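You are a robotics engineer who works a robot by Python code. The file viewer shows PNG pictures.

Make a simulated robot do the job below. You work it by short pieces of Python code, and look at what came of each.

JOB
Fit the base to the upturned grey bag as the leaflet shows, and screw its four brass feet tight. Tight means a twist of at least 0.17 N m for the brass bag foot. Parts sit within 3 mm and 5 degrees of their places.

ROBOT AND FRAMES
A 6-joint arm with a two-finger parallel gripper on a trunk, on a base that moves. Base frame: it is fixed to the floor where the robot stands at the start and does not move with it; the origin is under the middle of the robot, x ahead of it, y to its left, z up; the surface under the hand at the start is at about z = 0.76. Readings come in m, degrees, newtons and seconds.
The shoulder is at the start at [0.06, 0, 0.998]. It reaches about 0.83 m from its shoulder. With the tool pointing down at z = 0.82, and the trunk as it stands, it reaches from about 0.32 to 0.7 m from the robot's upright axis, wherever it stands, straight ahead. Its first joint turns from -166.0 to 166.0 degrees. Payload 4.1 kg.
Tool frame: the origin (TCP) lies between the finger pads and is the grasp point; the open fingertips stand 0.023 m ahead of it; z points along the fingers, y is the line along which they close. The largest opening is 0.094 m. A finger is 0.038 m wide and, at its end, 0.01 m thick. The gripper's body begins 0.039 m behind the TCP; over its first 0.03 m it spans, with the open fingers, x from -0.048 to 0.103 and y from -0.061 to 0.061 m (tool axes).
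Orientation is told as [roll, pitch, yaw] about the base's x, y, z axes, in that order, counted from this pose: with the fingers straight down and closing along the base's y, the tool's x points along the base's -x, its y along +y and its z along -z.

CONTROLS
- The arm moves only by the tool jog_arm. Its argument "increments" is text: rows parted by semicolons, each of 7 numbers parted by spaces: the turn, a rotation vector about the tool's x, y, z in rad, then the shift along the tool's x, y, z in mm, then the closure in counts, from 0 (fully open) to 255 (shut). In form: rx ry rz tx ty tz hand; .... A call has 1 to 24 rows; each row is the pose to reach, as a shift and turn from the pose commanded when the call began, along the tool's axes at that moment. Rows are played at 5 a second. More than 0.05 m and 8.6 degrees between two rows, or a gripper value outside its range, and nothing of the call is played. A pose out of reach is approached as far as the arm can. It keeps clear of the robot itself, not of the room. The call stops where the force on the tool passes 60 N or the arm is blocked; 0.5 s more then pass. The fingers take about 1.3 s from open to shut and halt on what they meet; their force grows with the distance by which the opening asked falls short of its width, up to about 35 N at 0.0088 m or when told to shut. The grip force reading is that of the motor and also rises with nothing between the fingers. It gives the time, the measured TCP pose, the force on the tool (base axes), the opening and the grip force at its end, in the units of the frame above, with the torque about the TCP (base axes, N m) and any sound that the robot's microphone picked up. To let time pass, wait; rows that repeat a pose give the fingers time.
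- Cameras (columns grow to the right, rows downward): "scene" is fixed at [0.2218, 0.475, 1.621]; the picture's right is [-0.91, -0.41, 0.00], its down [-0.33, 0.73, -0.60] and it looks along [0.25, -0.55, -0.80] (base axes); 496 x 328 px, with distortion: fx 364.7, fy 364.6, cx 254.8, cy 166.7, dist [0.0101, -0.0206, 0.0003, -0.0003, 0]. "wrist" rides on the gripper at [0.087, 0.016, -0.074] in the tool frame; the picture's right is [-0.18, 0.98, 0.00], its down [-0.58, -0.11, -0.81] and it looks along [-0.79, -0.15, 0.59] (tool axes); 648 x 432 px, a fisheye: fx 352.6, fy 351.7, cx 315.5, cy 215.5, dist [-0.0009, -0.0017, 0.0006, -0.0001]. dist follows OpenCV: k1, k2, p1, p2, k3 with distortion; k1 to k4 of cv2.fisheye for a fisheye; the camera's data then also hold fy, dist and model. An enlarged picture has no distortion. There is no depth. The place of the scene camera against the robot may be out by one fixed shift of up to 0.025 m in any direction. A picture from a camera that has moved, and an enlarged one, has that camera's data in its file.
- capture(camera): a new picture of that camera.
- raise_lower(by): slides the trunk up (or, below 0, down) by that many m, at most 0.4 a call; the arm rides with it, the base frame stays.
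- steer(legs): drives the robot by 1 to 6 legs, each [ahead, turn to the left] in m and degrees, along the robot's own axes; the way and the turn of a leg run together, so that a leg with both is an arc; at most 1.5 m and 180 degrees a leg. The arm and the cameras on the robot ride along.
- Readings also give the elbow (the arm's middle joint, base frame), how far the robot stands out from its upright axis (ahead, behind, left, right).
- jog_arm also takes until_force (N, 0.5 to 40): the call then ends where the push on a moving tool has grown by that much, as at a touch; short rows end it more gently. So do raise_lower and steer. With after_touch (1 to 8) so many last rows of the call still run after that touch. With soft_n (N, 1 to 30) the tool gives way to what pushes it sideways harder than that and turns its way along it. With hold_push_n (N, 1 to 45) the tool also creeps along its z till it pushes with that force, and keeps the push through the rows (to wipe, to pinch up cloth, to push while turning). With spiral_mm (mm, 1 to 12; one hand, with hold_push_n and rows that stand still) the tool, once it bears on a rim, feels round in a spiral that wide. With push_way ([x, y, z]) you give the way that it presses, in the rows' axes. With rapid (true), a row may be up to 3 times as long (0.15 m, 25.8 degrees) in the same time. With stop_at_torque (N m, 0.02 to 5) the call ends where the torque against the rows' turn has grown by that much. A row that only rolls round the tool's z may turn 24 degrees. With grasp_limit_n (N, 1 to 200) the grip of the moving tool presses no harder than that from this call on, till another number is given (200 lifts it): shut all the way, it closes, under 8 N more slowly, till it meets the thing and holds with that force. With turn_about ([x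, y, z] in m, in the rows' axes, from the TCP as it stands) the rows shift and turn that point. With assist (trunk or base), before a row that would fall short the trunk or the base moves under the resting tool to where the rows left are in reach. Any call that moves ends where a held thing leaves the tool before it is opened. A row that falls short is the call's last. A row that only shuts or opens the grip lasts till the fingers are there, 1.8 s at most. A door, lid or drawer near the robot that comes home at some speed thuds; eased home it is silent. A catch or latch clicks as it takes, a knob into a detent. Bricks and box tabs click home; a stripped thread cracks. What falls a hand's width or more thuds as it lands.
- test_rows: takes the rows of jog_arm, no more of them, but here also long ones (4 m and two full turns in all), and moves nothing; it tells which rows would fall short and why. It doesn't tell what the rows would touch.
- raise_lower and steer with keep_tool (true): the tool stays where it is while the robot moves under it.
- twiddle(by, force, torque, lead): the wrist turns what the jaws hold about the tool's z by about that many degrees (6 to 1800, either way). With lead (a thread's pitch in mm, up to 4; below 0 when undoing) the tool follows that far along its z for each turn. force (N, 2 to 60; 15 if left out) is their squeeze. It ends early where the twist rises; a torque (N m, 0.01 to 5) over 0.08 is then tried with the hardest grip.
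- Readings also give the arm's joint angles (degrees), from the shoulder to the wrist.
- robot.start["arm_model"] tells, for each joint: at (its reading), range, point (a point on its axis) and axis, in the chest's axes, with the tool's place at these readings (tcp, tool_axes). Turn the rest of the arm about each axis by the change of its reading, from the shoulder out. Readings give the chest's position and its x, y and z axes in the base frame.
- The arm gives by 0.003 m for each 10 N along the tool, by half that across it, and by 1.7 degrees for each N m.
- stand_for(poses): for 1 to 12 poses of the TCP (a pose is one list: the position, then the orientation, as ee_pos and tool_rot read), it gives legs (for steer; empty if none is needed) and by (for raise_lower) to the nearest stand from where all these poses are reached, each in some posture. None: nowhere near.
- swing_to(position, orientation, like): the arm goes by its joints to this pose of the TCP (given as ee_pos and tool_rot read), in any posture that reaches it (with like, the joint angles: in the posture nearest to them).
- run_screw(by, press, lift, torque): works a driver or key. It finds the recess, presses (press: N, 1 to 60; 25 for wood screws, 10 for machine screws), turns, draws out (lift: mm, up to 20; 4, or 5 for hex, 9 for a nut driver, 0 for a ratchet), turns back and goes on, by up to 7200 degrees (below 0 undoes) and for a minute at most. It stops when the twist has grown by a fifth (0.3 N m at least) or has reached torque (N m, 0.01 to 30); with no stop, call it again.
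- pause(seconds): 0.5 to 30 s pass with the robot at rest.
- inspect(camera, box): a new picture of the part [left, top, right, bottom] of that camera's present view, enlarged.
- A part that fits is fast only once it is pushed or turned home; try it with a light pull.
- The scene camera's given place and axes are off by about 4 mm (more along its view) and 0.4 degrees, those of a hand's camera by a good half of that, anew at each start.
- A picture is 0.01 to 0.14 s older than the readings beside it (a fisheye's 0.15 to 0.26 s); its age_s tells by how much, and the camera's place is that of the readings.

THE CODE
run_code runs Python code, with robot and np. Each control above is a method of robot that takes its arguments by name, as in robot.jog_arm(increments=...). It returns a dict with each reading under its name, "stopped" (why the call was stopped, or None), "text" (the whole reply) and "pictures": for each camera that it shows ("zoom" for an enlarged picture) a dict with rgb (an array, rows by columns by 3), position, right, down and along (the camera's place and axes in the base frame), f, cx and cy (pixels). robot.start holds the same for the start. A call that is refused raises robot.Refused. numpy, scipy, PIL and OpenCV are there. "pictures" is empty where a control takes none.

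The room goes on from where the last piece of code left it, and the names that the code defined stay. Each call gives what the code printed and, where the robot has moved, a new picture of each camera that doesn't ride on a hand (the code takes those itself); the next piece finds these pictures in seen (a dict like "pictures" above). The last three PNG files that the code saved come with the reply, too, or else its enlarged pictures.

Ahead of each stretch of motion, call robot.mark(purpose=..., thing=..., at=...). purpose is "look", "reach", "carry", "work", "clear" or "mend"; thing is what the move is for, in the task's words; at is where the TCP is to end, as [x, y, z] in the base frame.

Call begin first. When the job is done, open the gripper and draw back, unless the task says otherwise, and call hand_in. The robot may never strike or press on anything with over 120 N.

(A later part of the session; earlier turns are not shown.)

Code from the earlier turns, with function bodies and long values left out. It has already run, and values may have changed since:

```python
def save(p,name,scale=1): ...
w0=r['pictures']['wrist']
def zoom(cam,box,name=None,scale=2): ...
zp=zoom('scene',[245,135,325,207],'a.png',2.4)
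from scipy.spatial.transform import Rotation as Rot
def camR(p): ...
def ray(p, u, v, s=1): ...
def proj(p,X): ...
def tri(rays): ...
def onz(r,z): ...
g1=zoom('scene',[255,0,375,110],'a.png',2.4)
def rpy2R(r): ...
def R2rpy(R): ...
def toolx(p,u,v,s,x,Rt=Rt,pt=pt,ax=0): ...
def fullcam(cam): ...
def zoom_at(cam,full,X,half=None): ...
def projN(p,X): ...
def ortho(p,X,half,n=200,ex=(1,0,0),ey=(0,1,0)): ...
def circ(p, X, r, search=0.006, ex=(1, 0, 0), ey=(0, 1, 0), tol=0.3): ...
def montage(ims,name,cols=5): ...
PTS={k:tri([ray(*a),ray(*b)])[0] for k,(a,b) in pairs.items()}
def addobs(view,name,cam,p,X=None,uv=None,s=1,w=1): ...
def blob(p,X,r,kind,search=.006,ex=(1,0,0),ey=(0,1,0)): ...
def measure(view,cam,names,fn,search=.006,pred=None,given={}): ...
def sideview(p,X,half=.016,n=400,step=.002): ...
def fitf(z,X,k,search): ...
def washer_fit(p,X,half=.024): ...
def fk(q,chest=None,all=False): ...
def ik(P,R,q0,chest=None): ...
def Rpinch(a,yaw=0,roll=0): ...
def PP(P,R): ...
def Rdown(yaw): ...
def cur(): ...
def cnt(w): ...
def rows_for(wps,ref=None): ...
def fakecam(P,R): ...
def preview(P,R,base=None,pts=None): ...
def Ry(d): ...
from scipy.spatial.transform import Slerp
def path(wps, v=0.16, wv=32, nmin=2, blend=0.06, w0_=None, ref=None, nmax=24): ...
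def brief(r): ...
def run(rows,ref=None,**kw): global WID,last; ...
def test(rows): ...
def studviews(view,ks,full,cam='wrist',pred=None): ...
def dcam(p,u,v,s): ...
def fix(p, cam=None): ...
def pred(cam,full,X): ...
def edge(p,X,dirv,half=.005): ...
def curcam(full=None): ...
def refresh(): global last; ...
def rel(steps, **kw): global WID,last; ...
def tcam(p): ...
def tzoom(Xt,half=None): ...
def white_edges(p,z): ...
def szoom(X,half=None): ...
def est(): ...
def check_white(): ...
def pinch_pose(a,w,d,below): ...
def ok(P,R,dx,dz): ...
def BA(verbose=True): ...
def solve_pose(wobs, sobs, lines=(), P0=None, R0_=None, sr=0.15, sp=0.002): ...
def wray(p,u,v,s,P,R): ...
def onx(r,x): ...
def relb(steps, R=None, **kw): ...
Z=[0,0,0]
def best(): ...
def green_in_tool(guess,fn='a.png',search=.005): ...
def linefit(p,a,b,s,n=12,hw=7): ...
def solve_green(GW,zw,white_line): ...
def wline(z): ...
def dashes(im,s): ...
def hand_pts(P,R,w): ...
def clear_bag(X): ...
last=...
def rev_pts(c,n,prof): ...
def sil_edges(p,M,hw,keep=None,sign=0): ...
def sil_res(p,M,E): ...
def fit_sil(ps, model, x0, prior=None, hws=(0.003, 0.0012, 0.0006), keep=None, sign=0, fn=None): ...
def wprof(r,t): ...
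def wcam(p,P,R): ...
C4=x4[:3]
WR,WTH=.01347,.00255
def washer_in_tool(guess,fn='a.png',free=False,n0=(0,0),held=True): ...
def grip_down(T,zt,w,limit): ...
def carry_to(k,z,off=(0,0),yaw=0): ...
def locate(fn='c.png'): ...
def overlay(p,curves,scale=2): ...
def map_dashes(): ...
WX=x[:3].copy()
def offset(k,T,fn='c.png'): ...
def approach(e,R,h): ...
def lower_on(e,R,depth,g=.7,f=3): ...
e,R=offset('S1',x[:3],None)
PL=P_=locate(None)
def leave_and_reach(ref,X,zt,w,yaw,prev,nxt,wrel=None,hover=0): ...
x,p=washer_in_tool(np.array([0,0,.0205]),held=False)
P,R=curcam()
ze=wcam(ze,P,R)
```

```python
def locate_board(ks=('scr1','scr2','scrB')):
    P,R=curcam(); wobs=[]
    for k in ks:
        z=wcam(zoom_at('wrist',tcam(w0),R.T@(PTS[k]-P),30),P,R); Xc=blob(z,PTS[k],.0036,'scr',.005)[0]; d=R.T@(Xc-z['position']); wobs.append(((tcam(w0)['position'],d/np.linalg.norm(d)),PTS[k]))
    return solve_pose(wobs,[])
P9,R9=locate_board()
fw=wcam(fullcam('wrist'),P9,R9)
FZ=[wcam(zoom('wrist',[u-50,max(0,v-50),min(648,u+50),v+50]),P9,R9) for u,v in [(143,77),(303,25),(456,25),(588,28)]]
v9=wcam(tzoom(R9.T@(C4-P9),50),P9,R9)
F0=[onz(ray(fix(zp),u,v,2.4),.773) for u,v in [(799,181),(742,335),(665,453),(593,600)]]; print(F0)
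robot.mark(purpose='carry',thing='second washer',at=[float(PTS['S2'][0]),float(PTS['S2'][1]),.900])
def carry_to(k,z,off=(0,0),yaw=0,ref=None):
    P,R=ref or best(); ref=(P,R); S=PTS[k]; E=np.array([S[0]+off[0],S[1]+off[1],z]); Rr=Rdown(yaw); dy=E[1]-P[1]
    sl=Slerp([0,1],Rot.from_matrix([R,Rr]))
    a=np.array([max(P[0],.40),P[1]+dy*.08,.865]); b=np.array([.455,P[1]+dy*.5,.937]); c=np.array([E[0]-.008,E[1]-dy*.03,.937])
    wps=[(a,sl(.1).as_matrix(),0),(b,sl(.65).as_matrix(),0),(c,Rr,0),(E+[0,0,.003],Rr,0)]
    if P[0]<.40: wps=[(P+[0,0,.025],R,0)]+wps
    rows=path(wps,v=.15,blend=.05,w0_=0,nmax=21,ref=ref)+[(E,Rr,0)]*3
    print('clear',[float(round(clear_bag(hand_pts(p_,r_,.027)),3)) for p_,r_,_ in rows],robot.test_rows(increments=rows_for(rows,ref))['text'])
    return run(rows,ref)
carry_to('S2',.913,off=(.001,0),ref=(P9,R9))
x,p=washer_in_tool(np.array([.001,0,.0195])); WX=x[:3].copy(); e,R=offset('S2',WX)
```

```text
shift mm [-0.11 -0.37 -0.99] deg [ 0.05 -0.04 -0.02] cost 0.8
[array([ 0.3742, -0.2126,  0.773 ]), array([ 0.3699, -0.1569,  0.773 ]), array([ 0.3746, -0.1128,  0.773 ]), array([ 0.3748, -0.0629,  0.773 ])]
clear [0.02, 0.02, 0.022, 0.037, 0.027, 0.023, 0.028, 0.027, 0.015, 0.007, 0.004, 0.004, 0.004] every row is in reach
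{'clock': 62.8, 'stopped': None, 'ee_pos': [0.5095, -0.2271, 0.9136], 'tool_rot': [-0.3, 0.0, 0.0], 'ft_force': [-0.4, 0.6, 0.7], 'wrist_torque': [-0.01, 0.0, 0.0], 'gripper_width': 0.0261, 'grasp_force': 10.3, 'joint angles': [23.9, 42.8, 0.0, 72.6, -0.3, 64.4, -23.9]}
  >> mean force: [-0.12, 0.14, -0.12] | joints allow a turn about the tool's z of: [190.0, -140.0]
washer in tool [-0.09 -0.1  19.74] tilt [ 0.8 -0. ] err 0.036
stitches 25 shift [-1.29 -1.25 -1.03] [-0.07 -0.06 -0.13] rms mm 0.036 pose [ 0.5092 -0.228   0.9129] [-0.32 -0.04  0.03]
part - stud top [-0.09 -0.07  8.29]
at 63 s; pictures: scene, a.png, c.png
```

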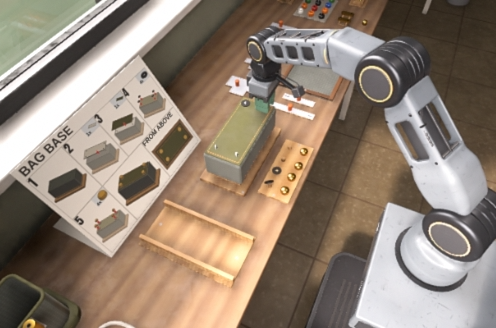

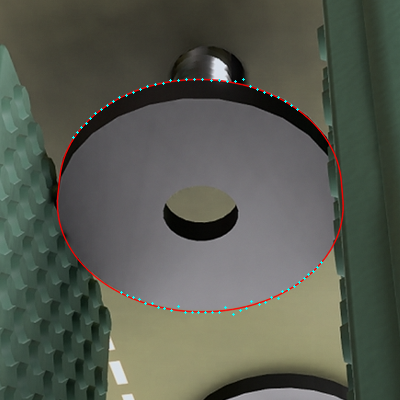

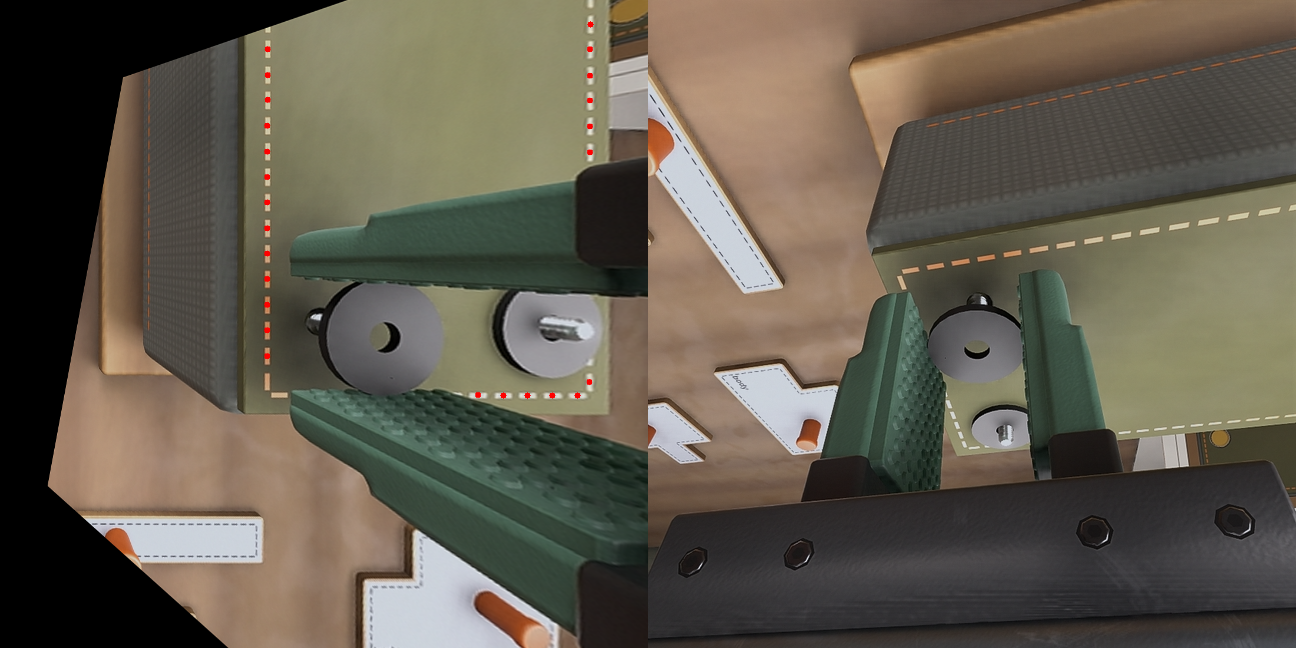

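```python
lower_on(e,R,12.8)
p=tzoom(WX,75); save(p,'b.png',1.2); PL=locate(None)
```

```text
{'clock': 65.0, 'stopped': None, 'ee_pos': [0.5107, -0.227, 0.9018], 'tool_rot': [-0.3, 0.0, 0.0], 'ft_force': [-0.3, -0.9, -0.9], 'wrist_torque': [-0.02, 0.04, 0.02], 'gripper_width': 0.0261, 'grasp_force': 9.8, 'joint angles': [23.8, 43.7, 0.0, 73.1, -0.3, 63.0, -23.8]}
  >> joints allow a turn about the tool's z of: [190.0, -140.0]
stitches 23 shift [-1.48 -0.79  1.57] [-0.08 -0.07  0.05] rms mm 0.035 pose [ 0.509  -0.2278  0.9025] [-0.35 -0.09  0.03]
at 65 s; pictures: scene, b.png
```

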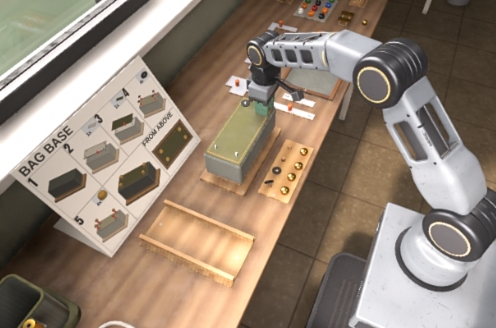

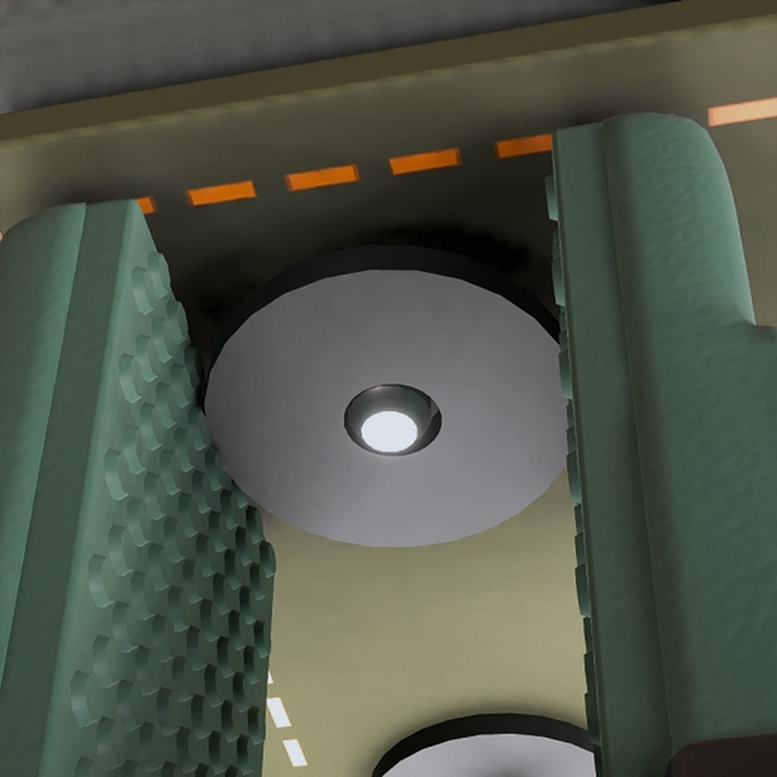

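```python
def leave_and_reach(X,zt,w,yaw,prev,nxt,wrel=None,hover=0,Rr=None,settle=0):
    P,R=cur(); wrel=w if wrel is None else wrel; E=np.array([X[0],X[1],X[2]+zt+hover]); Rr=Rdown(yaw) if Rr is None else Rr
    if wrel:
        robot.mark(purpose='clear',thing=prev,at=[float(v) for v in P]); rel([(Z,Z,wrel)])
    ref=locate(None); P,R=ref
    robot.mark(purpose='reach',thing=nxt,at=[float(X[0]),float(X[1]),float(X[2]+zt)])
    sl=Slerp([0,1],Rot.from_matrix([R,Rr])); dy=E[1]-P[1]
    wps=[([P[0],P[1],.94],R,w),([.45,P[1]+dy*.75,.938],sl(.8).as_matrix(),w),([E[0],E[1],.875],Rr,w),(E+[0,0,.012],Rr,w)]
    rows=path(wps,v=.15,blend=.05,ref=ref,nmax=21-settle)+[(E+[0,0,h],Rr,w) for h in(.006,.002,0)+(0,)*settle]
    print('clear',[float(round(clear_bag(hand_pts(p_,r_,w)),3)) for p_,r_,_ in rows],robot.test_rows(increments=rows_for(rows,ref))['text'])
    return run(rows,ref)
r=leave_and_reach(PTS['wa3']+[-.001,-.0005,.0005],.0195,.036,0,'second washer','third washer')
x,p=washer_in_tool(np.array([0,0,.0205]),held=False); save(fullcam('wrist'),'b.png',1.5)
s7=fix(zoom('scene',[190,90,290,180],'c.png',2))
```

```text
{'clock': 65.8, 'stopped': None, 'ee_pos': [0.5106, -0.227, 0.9018], 'tool_rot': [-0.3, 0.0, 0.0], 'ft_force': [-0.4, 0.0, -0.1], 'wrist_torque': [0.04, -0.01, 0.0], 'gripper_width': 0.0364, 'grasp_force': 0.0, 'joint angles': [23.8, 43.7, 0.0, 73.1, -0.3, 63.0, -23.8]}
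  >> mean force: [-0.25, 0.04, 0.09] | joints allow a turn about the tool's z of: [190.0, -140.0]
stitches 24 shift [-0.53 -0.39  0.31] [-0.09 -0.03  0.03] rms mm 0.047 pose [ 0.5099 -0.2274  0.9011] [-0.36 -0.05  0.01]
clear [0.002, 0.02, 0.03, 0.03, 0.029, 0.028, 0.027, 0.037, 0.026, 0.017, 0.017, 0.017, 0.017, 0.017, 0.017] every row is in reach
{'clock': 69.1, 'stopped': None, 'ee_pos': [0.4185, -0.1132, 0.7992], 'tool_rot': [0.2, -0.1, -0.1], 'ft_force': [-0.2, -0.1, 0.0], 'wrist_torque': [-0.01, 0.0, 0.0], 'gripper_width': 0.0364, 'grasp_force': 0.0, 'joint angles': [15.1, 35.5, 0.0, 109.4, 0.1, 35.2, -15.3]}
  >> joints allow a turn about the tool's z of: [180.0, -150.0]
washer in tool [-1.8   0.43 22.61] tilt [ 0.1 -0. ] err 0.017
at 69 s; pictures: scene, a.png, b.png, c.png
```

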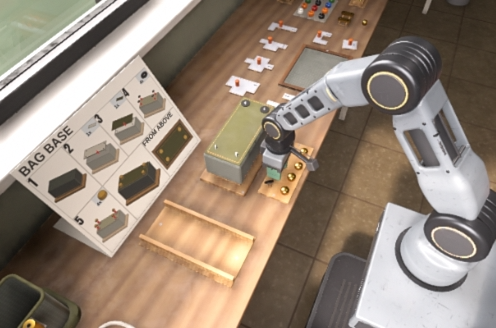

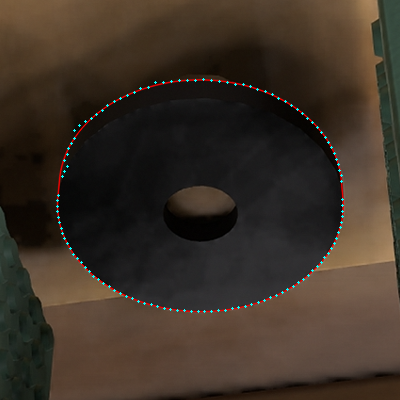

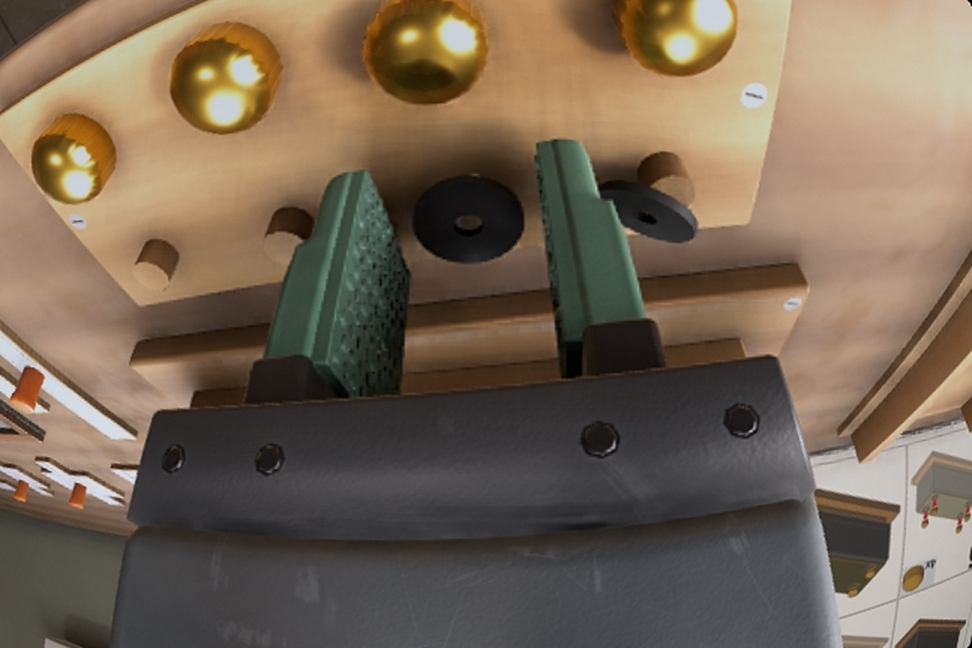

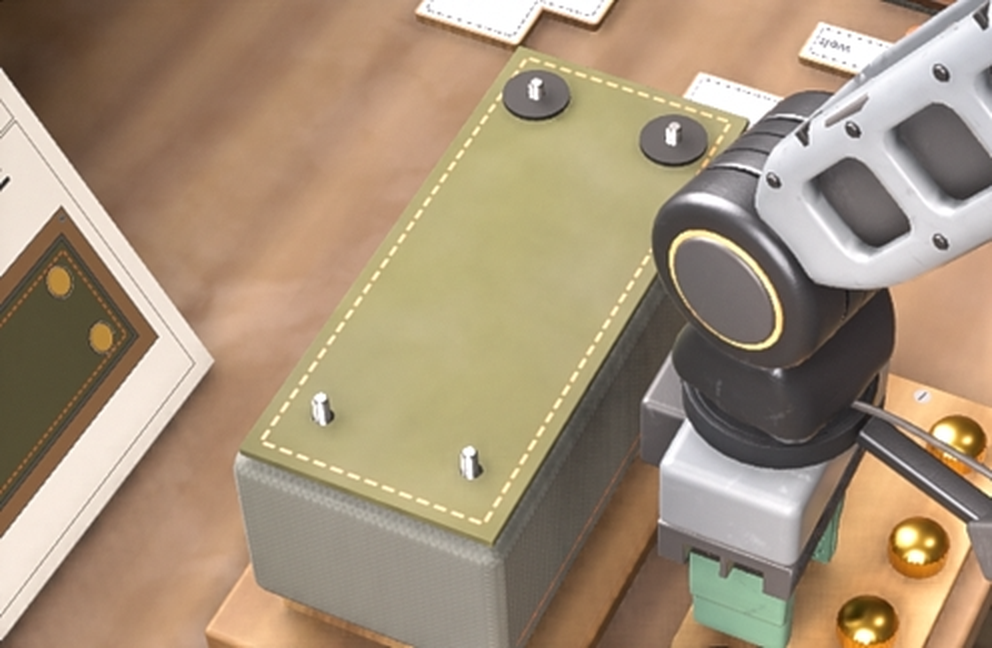

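```python
rel([(Z,[-1.2,.2,2.4],.033),(Z,[-1.2,.2,2.4],0)],grasp_limit_n=12)
P10,R10=locate_board(); Tw=R10.T@(PTS['wa3']-P10); print('washer in tool',1000*Tw)
v10=wcam(tzoom(R10.T@(C4-P10),60),P10,R10)
FZ2=[wcam(zoom('wrist',[max(0,u-50),max(0,v-50),min(648,u+50),v+50]),P10,R10) for u,v in [(50,105),(150,52),(283,32),(450,18)]]
if .024<last['gripper_width']<.028 and Tw[2]<.0215:
    robot.mark(purpose='carry',thing='third washer',at=[float(PTS['S4'][0]),float(PTS['S4'][1]),.900])
    carry_to('S4',.912,off=(.001+Tw[0],0),ref=(P10,R10))
    x,p=washer_in_tool(Tw*[1,0,1]); WX=x[:3].copy(); e,R=offset('S4',WX)
```

```text
{'clock': 70.3, 'stopped': None, 'ee_pos': [0.4189, -0.1144, 0.7956], 'tool_rot': [0.2, 0.0, -0.1], 'ft_force': [-0.2, 0.7, 0.0], 'wrist_torque': [-0.01, -0.03, 0.03], 'gripper_width': 0.0264, 'grasp_force': 10.1, 'joint angles': [15.0, 36.1, 0.0, 109.0, 0.1, 35.0, -15.2]}
  >> joints allow a turn about the tool's z of: [180.0, -150.0]
shift mm [ 1.31 -1.33 -0.42] deg [ 0.06 -0.05  0.  ] cost 1.6
washer in tool [-0.1859  0.7561 17.5439]
clear [0.016, 0.016, 0.016, 0.029, 0.03, 0.021, 0.025, 0.028, 0.028, 0.028, 0.025, 0.013, 0.006, 0.003, 0.003, 0.003] every row is in reach
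{'clock': 73.6, 'stopped': None, 'ee_pos': [0.5714, -0.0482, 0.9136], 'tool_rot': [0.2, 0.0, -0.1], 'ft_force': [0.1, -0.6, 1.1], 'wrist_torque': [0.0, 0.0, -0.03], 'gripper_width': 0.0264, 'grasp_force': 10.0, 'joint angles': [4.7, 46.1, 0.0, 66.7, 0.1, 67.3, -4.8]}
  >> mean force: [-0.4, -0.31, -0.46] | joints allow a turn about the tool's z of: [170.0, -160.0]
washer in tool [ 3.16  0.79 12.35] tilt [ 5.9 -0. ] err 0.055
stitches 14 shift [-0.43  0.88 -1.  ] [-0.01 -0.02  0.03] rms mm 0.055 pose [ 0.5715 -0.0481  0.9132] [0.05 0.12 0.02]
part - stud top [-1.44  1.11 15.92]
at 74 s; pictures: scene, a.png, c.png
```

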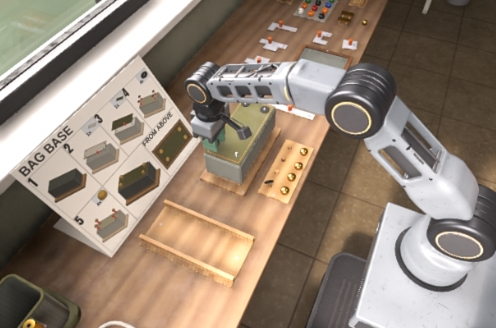

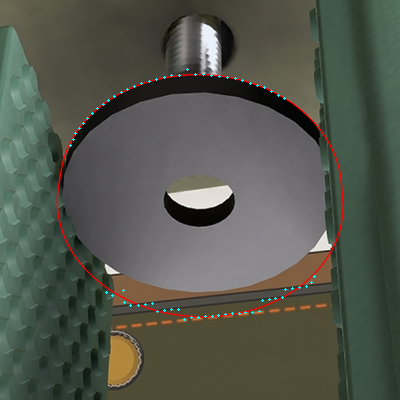

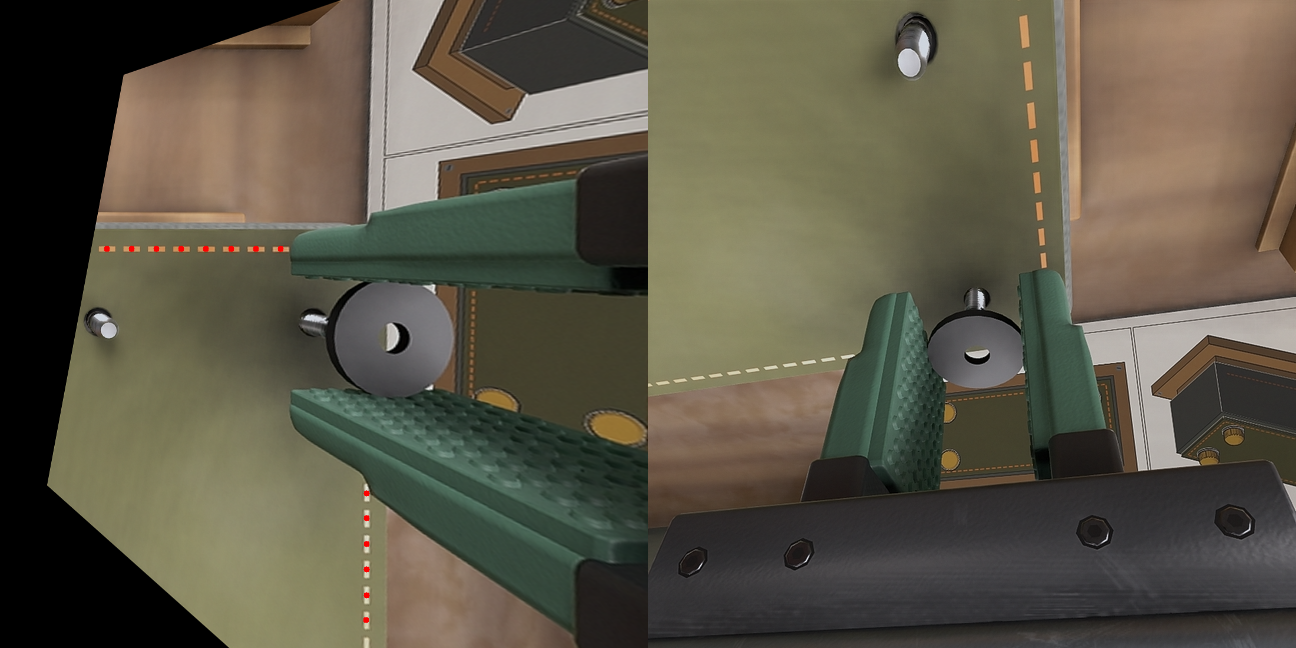

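```python
def washer_held(guess,fn='a.png',free=False,n0=(0,0),hws=(.0012,.0007,.0004)):
    p=tzoom(guess,75); keep=lambda m:m[1]<.0115
    x,e=fit_sil([p],lambda x:[rev_pts(x[:3],[x[3],0,-1],wprof(WR,WTH))],np.r_[guess,n0[0]],prior=lambda x:np.r_[[x[1]/.0005]*10,[(x[3]-n0[0])/(5 if free else .01)]*10],keep=keep,fn=fn,hws=hws)
    print('washer in tool',(1000*x[:3]).round(2),'tilt',np.degrees(np.arctan(x[3])).round(1),'err',round(e,3)); return x,p
x,p=washer_held(Tw*[1,0,1]); WX=x[:3].copy(); e,R=offset('S4',WX,None)
P,R=locate(None); zS=tcam(zoom('wrist',[110,20,510,290])); Xc,r,_,vis=circ(zS,R.T@(PTS['S3']-P),.002,.003,ex=R.T@[1,0,0.],ey=R.T@[0,1,0.],tol=.2); print('S3 check',r,1000*(P+R@Xc-PTS['S3']))
```

```text
washer in tool [ 0.03  0.05 17.44] tilt 0.1 err 0.019
stitches 14 shift [-0.43  0.88 -1.  ] [ 0.   -0.03  0.03] rms mm 0.053 pose [ 0.5715 -0.0481  0.9132] [0.06 0.12 0.02]
part - stud top [ 1.68  0.38 10.83]
stitches 14 shift [-0.43  0.88 -1.  ] [-0.   -0.02  0.03] rms mm 0.053 pose [ 0.5715 -0.0481  0.9132] [0.05 0.12 0.02]
S3 check 0.0020099455362789427 [-0.0287 -0.1292  0.0089]
at 74 s; pictures: a.png
```

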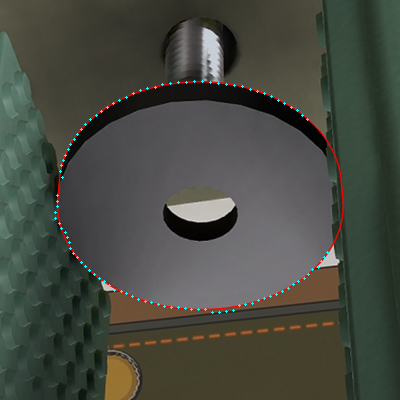

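```python
def lower_on(e,R,depth,g=.75,f=3,step=2.2):
    dx,dy=-g*e[0],-g*e[1]
    n=int(np.ceil(depth/step)); zs=np.linspace(0,depth,n+1)[1:]
    return relb([(Z,[dx*(.7 if i==0 else 1),dy*(.7 if i==0 else 1),-z],0) for i,z in enumerate(zs)]+[(Z,[dx,dy,-depth],0)],R,until_force=f)
lower_on(e,R,13.4)
p=tzoom(WX,75); save(p,'b.png',1.2); PL=locate(None)
```

```text
{'clock': 75.4, 'stopped': None, 'ee_pos': [0.5697, -0.0492, 0.8999], 'tool_rot': [0.1, 0.0, -0.1], 'ft_force': [-0.1, -0.1, -0.1], 'wrist_torque': [0.01, 0.03, 0.0], 'gripper_width': 0.0264, 'grasp_force': 10.2, 'joint angles': [4.7, 46.7, 0.0, 68.2, 0.0, 65.3, -4.8]}
  >> joints allow a turn about the tool's z of: [170.0, -160.0]
stitches 12 shift [-0.63 -0.63  0.94] [-0.   -0.1  -0.07] rms mm 0.042 pose [ 0.5698 -0.0484  0.9007] [ 0.04 -0.02 -0.02]
at 75 s; pictures: scene, b.png
```

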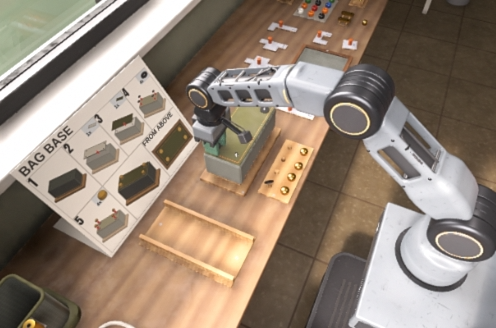

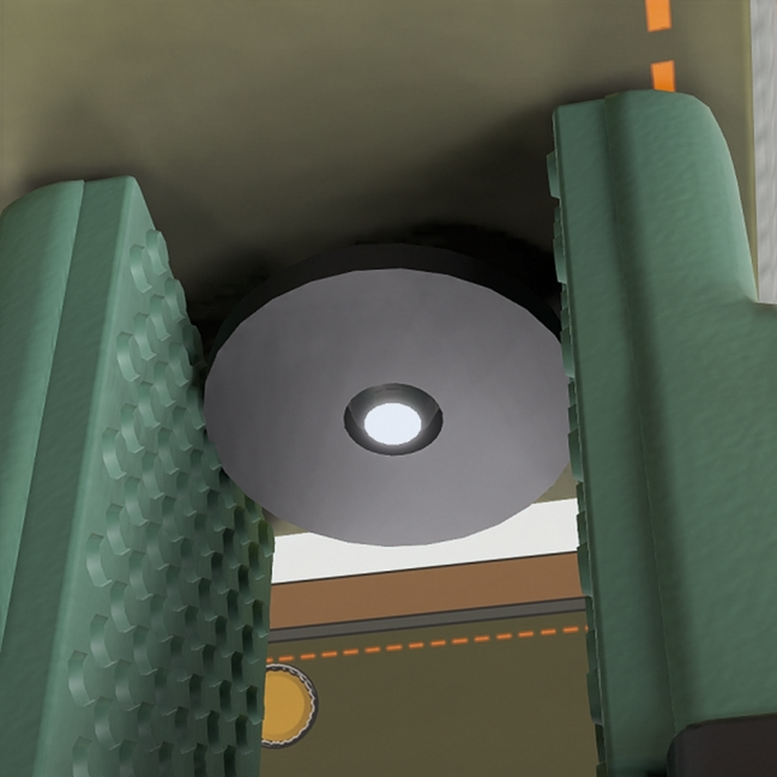

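```python
ps=[szoom(C4,20),v9,v10]
x4,e=fit_sil(ps,lambda x:[rev_pts(x[:3],[x[3],x[4],1],wprof(WR,WTH))]*3,[.4252,-.069,.7757,.56,-.7],sign=1,fn='b.png',hws=(.002,.001,.0006))
N4=np.array([x4[3],x4[4],1]);N4/=np.linalg.norm(N4); C4=x4[:3]; az4=np.degrees(np.arctan2(N4[1],N4[0])); print(x4,e,N4,'tilt',np.degrees(np.arccos(N4[2])),'azimuth',az4)
BZ=.7667
def fprof(r,h,hd):
    a=np.linspace(0,np.pi/2,9)[1:]
    return [(r,0),(r,h)]+list(zip((r-.0004)*np.cos(a),h+hd*np.sin(a)))
ps=FZ+[szoom(F0[i],20) for i in range(4)]+FZ2[1:3]; idx=[0,1,2,3,0,1,2,3,1,2]
xf,e=fit_sil(ps,lambda x:[rev_pts(np.r_[x[2*i:2*i+2],x[11]],[0,0,1],fprof(*x[8:11])) for i in idx],np.r_[np.array(F0)[:,:2].ravel(),.012,.009,.005,BZ],fn='a.png',hws=(.002,.001,.0006)); print(xf,e)
FEET=[np.r_[xf[2*i:2*i+2],xf[11]] for i in range(4)]; FR,FH,FD=xf[8:11]
P0_,R0_=curcam(w0)
for u,v in [(369,281),(366,372)]: print('side box',toolx(fix(g1),u,v,2.4,-.048,R0_,P0_,0))
```

```text
[ 0.425  -0.0691  0.7762  0.5552 -0.6584] 0.066632479049426 [ 0.4207 -0.4989  0.7577] tilt 40.73587216726267 azimuth -49.85902985766774
[ 0.3744 -0.2131  0.3701 -0.1575  0.3746 -0.1131  0.3747 -0.063   0.012   0.0084  0.0078  0.7672] 0.14525171462570244
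side box [-48.      11.9023 -77.1862]
side box [-48.       9.4244 -44.2947]
at 75 s; pictures: b.png, a.png
```

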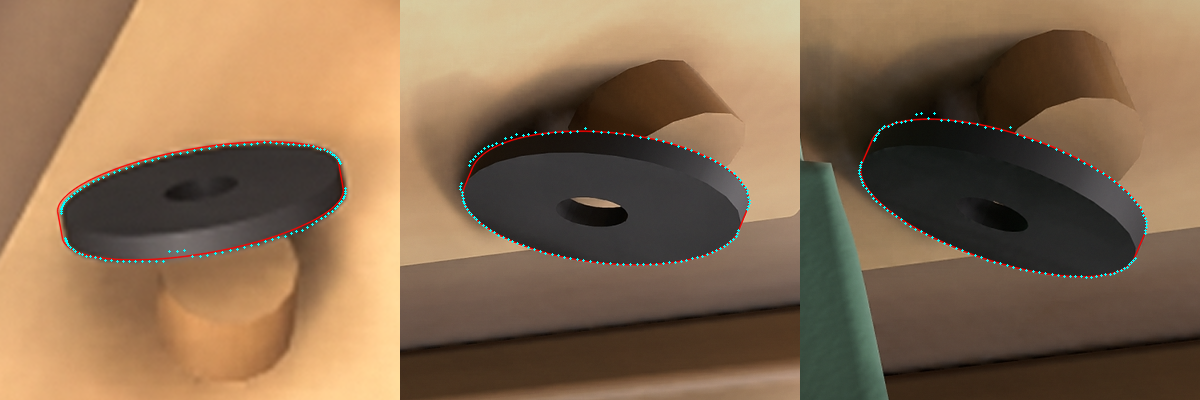

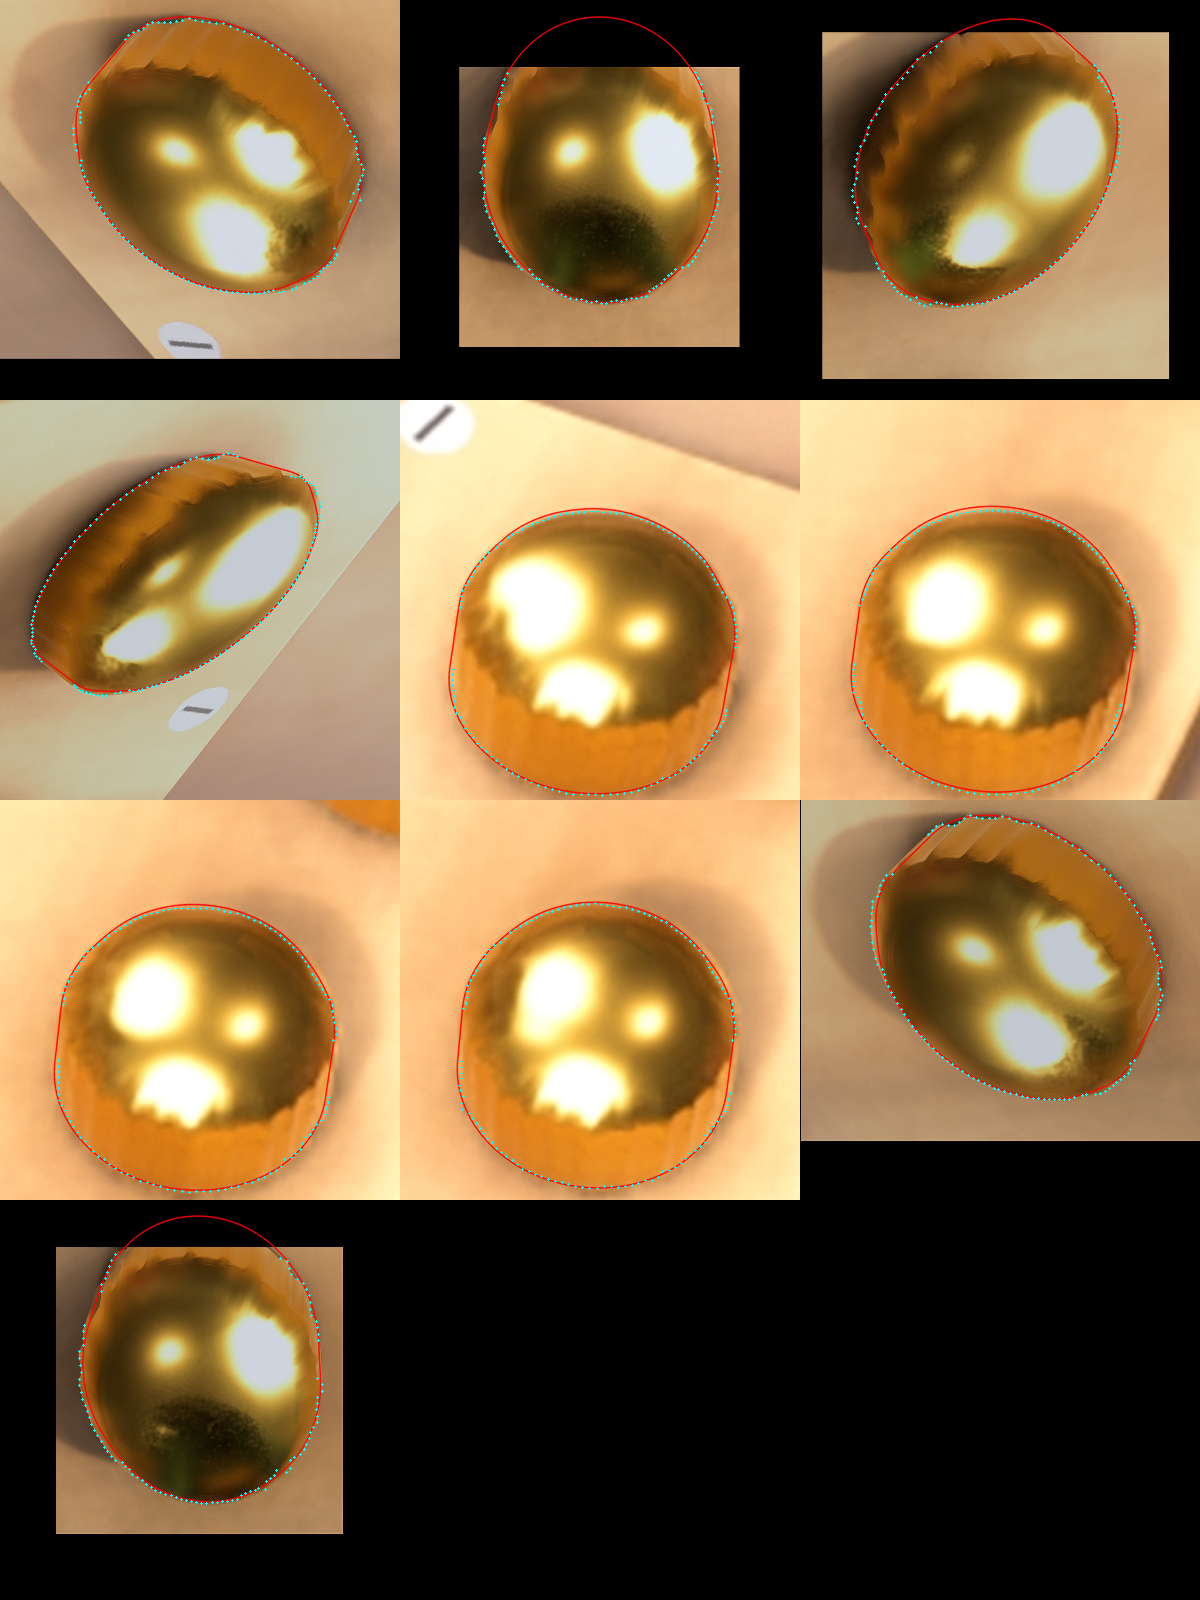

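```python
def hand_pts(P,R,w):
    T=[[sx*.019,sy*(w/2+t),z] for sx in(-1,1) for sy in(-1,1) for z,t in((.023,.01),(.004,.0145))]+[[x,sy*y,z] for x,y in((-.048,.016),(-.026,.05),(.026,.05)) for sy in(-1,1) for z in(-.039,-.09)]+[[x,y,-.05] for x in(.07,.105) for y in(-.005,.035)]
    return P+np.array(T)@R.T
R4=Rdown(az4); X4=C4+R4@[.004,0,0]
H=hand_pts(X4+[0,0,.0195],R4,.035); print('bag',clear_bag(H),'foot',np.linalg.norm(H[:8:2,:2]-FEET[3][:2],axis=1).min()-FR)
r=leave_and_reach(X4,.0195,.035,az4,'third washer','fourth washer',hover=.011,settle=2)
P,R=best(); g=R.T@(C4-P); n=R.T@N4; p=tzoom(g,75)
x,e=fit_sil([p],lambda x:[rev_pts(x[:3],n,wprof(WR,WTH))],g,sign=1,fn='a.png',hws=(.0025,.001,.0005)); print(1000*g,1000*x,e); T4=x.copy()
save(fullcam('wrist'),'b.png',1.5); s7=fix(zoom('scene',[200,100,320,210],'c.png',2))
```

```text
bag 0.006546077042058396 foot 0.0038177642124301997
{'clock': 76.2, 'stopped': None, 'ee_pos': [0.5707, -0.0489, 0.9004], 'tool_rot': [-0.1, 0.1, -0.5], 'ft_force': [-0.6, -0.5, 0.1], 'wrist_torque': [0.01, -0.02, -0.01], 'gripper_width': 0.0354, 'grasp_force': 0.0, 'joint angles': [4.8, 46.8, 0.0, 68.0, 0.0, 65.3, -4.4]}
  >> mean force: [0.12, 0.11, 0.38] | joints allow a turn about the tool's z of: [170.0, -160.0]
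stitches 13 shift [-1.08 -0.36 -0.31] [ 0.01 -0.14 -0.  ] rms mm 0.051 pose [ 0.57   -0.0487  0.8997] [-0.01  0.04 -0.49]
clear [0.0, 0.017, 0.029, 0.03, 0.03, 0.03, 0.03, 0.029, 0.026, 0.015, 0.017, 0.022, 0.006, 0.007, 0.007, 0.007, 0.007, 0.007, 0.007, 0.007] every row is in reach
{'clock': 80.3, 'stopped': None, 'ee_pos': [0.4229, -0.0663, 0.8064], 'tool_rot': [0.0, -0.2, -49.4], 'ft_force': [0.0, 0.2, -0.6], 'wrist_torque': [0.01, 0.02, 0.0], 'gripper_width': 0.0354, 'grasp_force': 0.2, 'joint angles': [8.8, 33.7, 0.0, 111.0, -0.2, 35.1, 40.7]}
  >> mean force: [-0.13, -0.33, 0.14] | joints allow a turn about the tool's z of: [130.0, -210.0]
[-2.8554 -0.1082 30.0904] [-3.2123  0.3157 29.4762] 0.030763704891846235
at 80 s; pictures: scene, a.png, b.png, c.png
```

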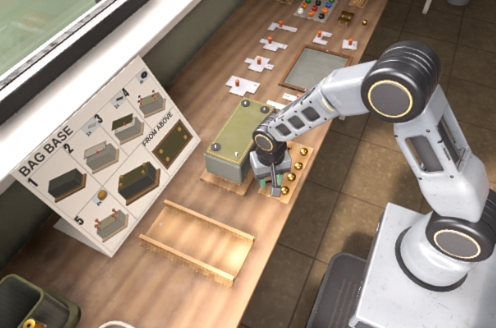

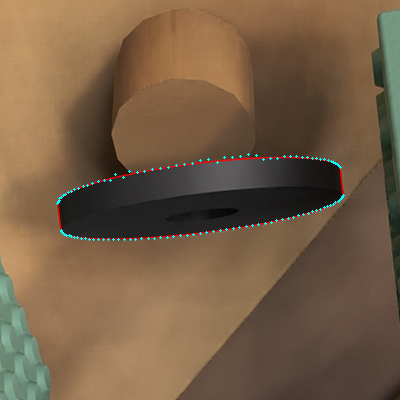

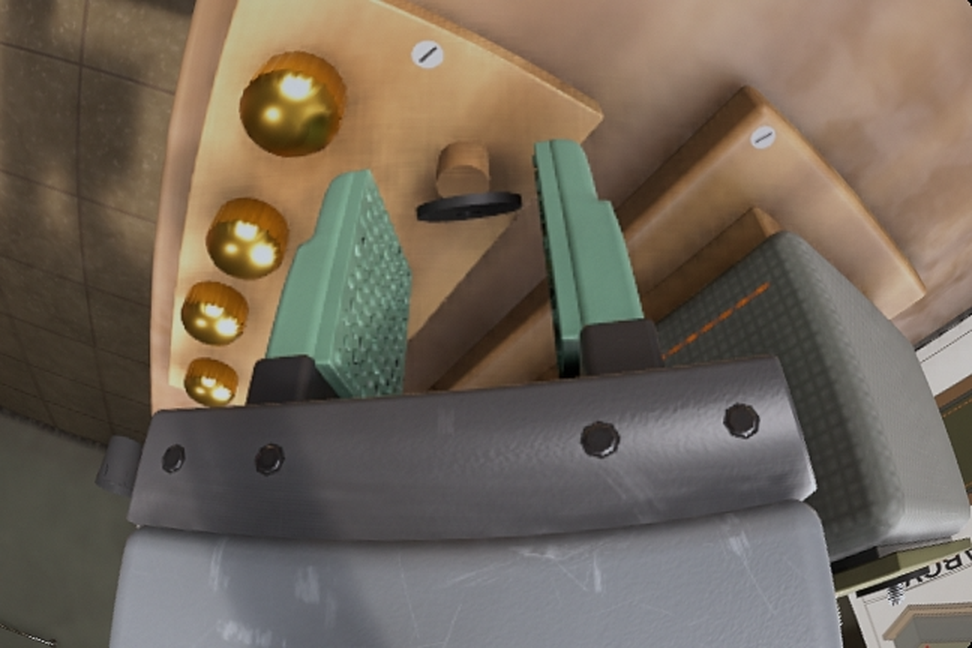

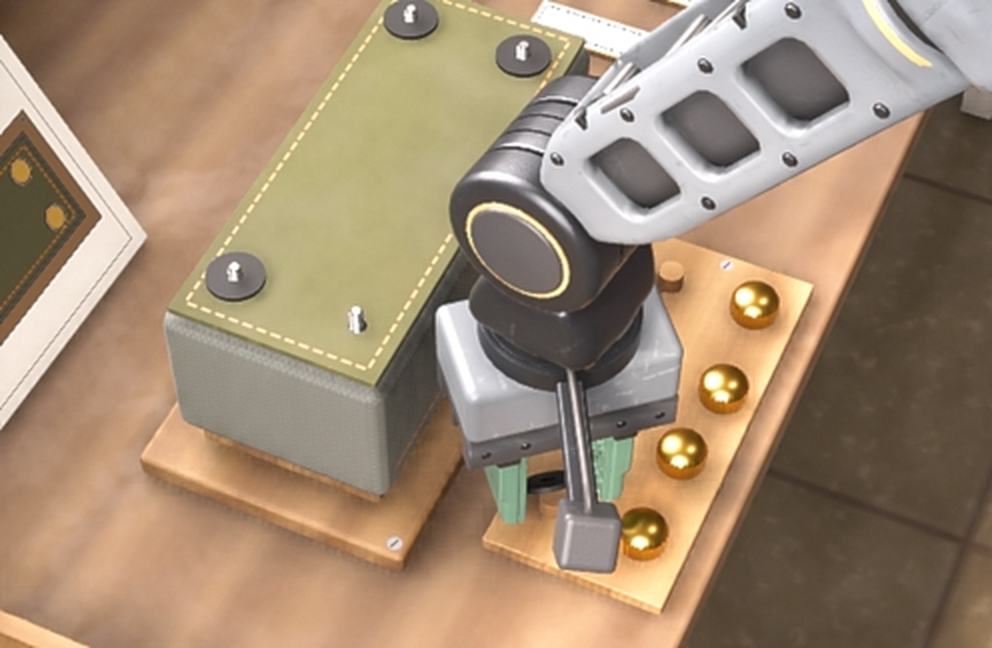

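```python
grip_down(T4*[0,1,1],.0193,.035,8)
p=tzoom(T4-[0,0,.0102],75); n0=-n[0]/n[2]; print(n0)
x,e=fit_sil([p],lambda x:[rev_pts(x[:3],[x[3],x[4],-1],wprof(WR,WTH))],np.r_[T4-[0,0,.0102],n0,0],fn='a.png',hws=(.002,.001,.0005),keep=lambda m:m[1]<.012); print(1000*x[:3],np.degrees(np.arctan(x[3:])),e)
save(p,'b.png',1.3)
```

```text
{'clock': 81.4, 'stopped': None, 'ee_pos': [0.423, -0.065, 0.7957], 'tool_rot': [0.1, -0.3, -49.4], 'ft_force': [0.6, 0.3, -0.1], 'wrist_torque': [0.02, 0.01, 0.0], 'gripper_width': 0.0354, 'grasp_force': 0.1, 'joint angles': [8.6, 35.1, 0.0, 110.9, -0.2, 33.8, 40.9]}
  >> joints allow a turn about the tool's z of: [130.0, -210.0]
{'clock': 82.8, 'stopped': None, 'ee_pos': [0.423, -0.0649, 0.7955], 'tool_rot': [0.1, -0.3, -49.4], 'ft_force': [-0.6, -0.2, -0.3], 'wrist_torque': [0.0, -0.01, 0.0], 'gripper_width': 0.0254, 'grasp_force': 7.6, 'joint angles': [8.6, 35.2, 0.0, 110.9, -0.3, 33.7, 41.0]}
  >> mean force: [-0.12, -0.01, 0.0] | joints allow a turn about the tool's z of: [130.0, -210.0]
-0.8667913199585964
[-9.4342 -1.7018 25.803 ] [-45.9957   6.3747] 0.20977244447559473
at 83 s; pictures: scene, a.png, b.png
```

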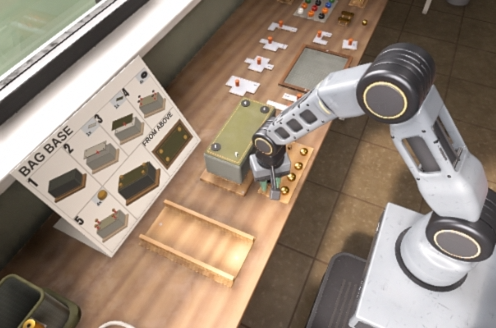

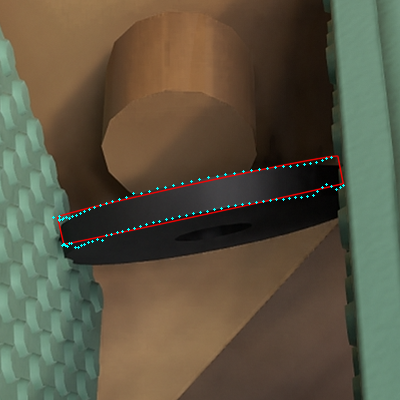

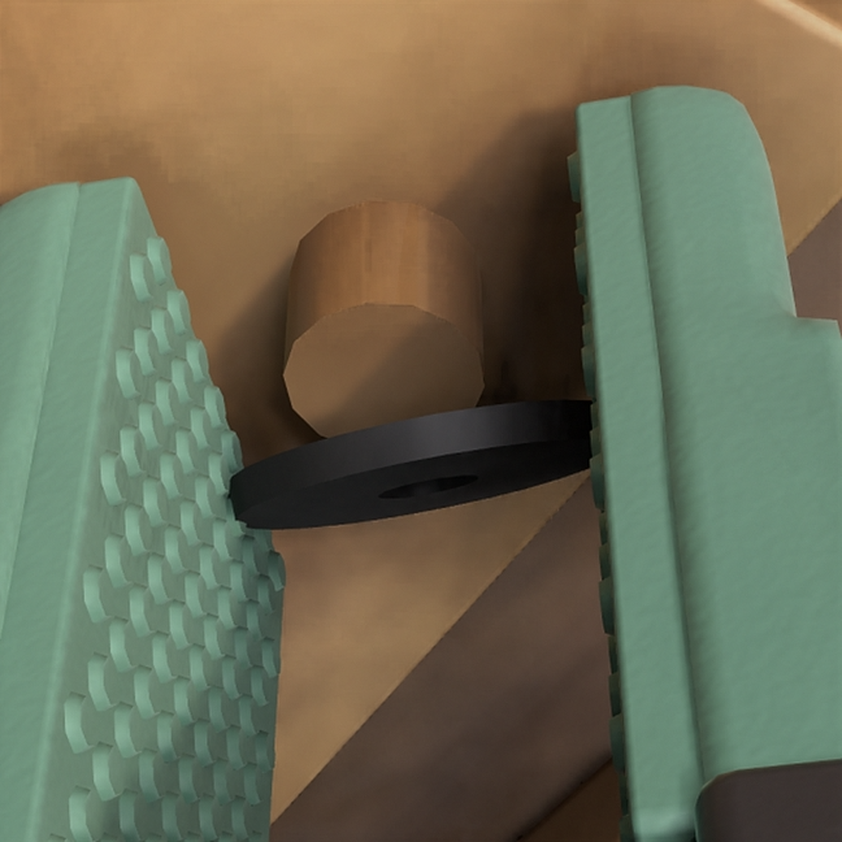

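```python
P11,R11=locate_board(('scr2','scrB')); g=R11.T@(C4-P11); print(1000*g)
def washer_tilted(g,n0,fn='a.png',hws=(.0015,.0008,.0005),sign=1):
    p=tzoom(g,75)
    x,e=fit_sil([p],lambda x:[rev_pts(x[:3],[x[3],x[4],-1],wprof(WR,WTH))],np.r_[g,n0],prior=lambda x:np.r_[[x[1]/.0004]*10,np.repeat((x[:3]-g)/.002,5)],sign=sign,fn=fn,hws=hws,keep=lambda m:m[1]<.0115)
    print('washer',1000*x[:3],np.degrees(np.arctan(x[3:])),e); return x,p
x,p=washer_tilted(g*[1,0,1],(n0,0)); W4=x.copy()
robot.mark(purpose='carry',thing='fourth washer',at=[float(PTS['S3'][0])-.002,float(PTS['S3'][1])+.003,.900])
off=Rdown(-50)@[.009-W4[0],0,0]
carry_to('S3',.918,off=off[:2],yaw=-50,ref=(P11,R11))
x,p=washer_tilted(W4[:3],W4[3:]); save(p,'b.png',1.2); W4=x.copy(); e,R=offset('S3',W4[:3]); print('in tool axes',R.T@e)
```

```text
shift mm [ 0.03  0.63 -1.22] deg [-0.   -0.   -0.01] cost 0.5
[-4.4665 -0.8991 19.1571]
washer [-5.7271  0.0366 19.5791] [-37.7838   5.399 ] 0.02109905302324997
clear [0.006, 0.006, 0.011, 0.02, 0.011, 0.023, 0.028, 0.02, 0.012, 0.009, 0.009, 0.009] every row is in reach
{'clock': 85.3, 'stopped': None, 'ee_pos': [0.5011, -0.0378, 0.9184], 'tool_rot': [0.2, 0.1, -49.9], 'ft_force': [0.4, 0.0, -0.1], 'wrist_torque': [-0.01, 0.01, 0.03], 'gripper_width': 0.0254, 'grasp_force': 7.6, 'joint angles': [4.3, 32.5, 0.0, 89.2, 0.3, 58.4, 45.4]}
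  >> mean force: [0.2, 0.01, -0.29] | joints allow a turn about the tool's z of: [120.0, -210.0]
washer [-5.8485 -0.0123 19.686 ] [-37.8815   5.2573] 0.009281195072620117
stitches 18 shift [-0.75  0.19  0.17] [ 0.02 -0.09  0.03] rms mm 0.067 pose [ 0.5016 -0.0383  0.9175] [  0.15   0.22 -50.  ]
part - stud top [-4.43  5.53 12.96]
in tool axes [  7.1337   0.1902 -12.9307]
at 85 s; pictures: scene, a.png, b.png, c.png
```

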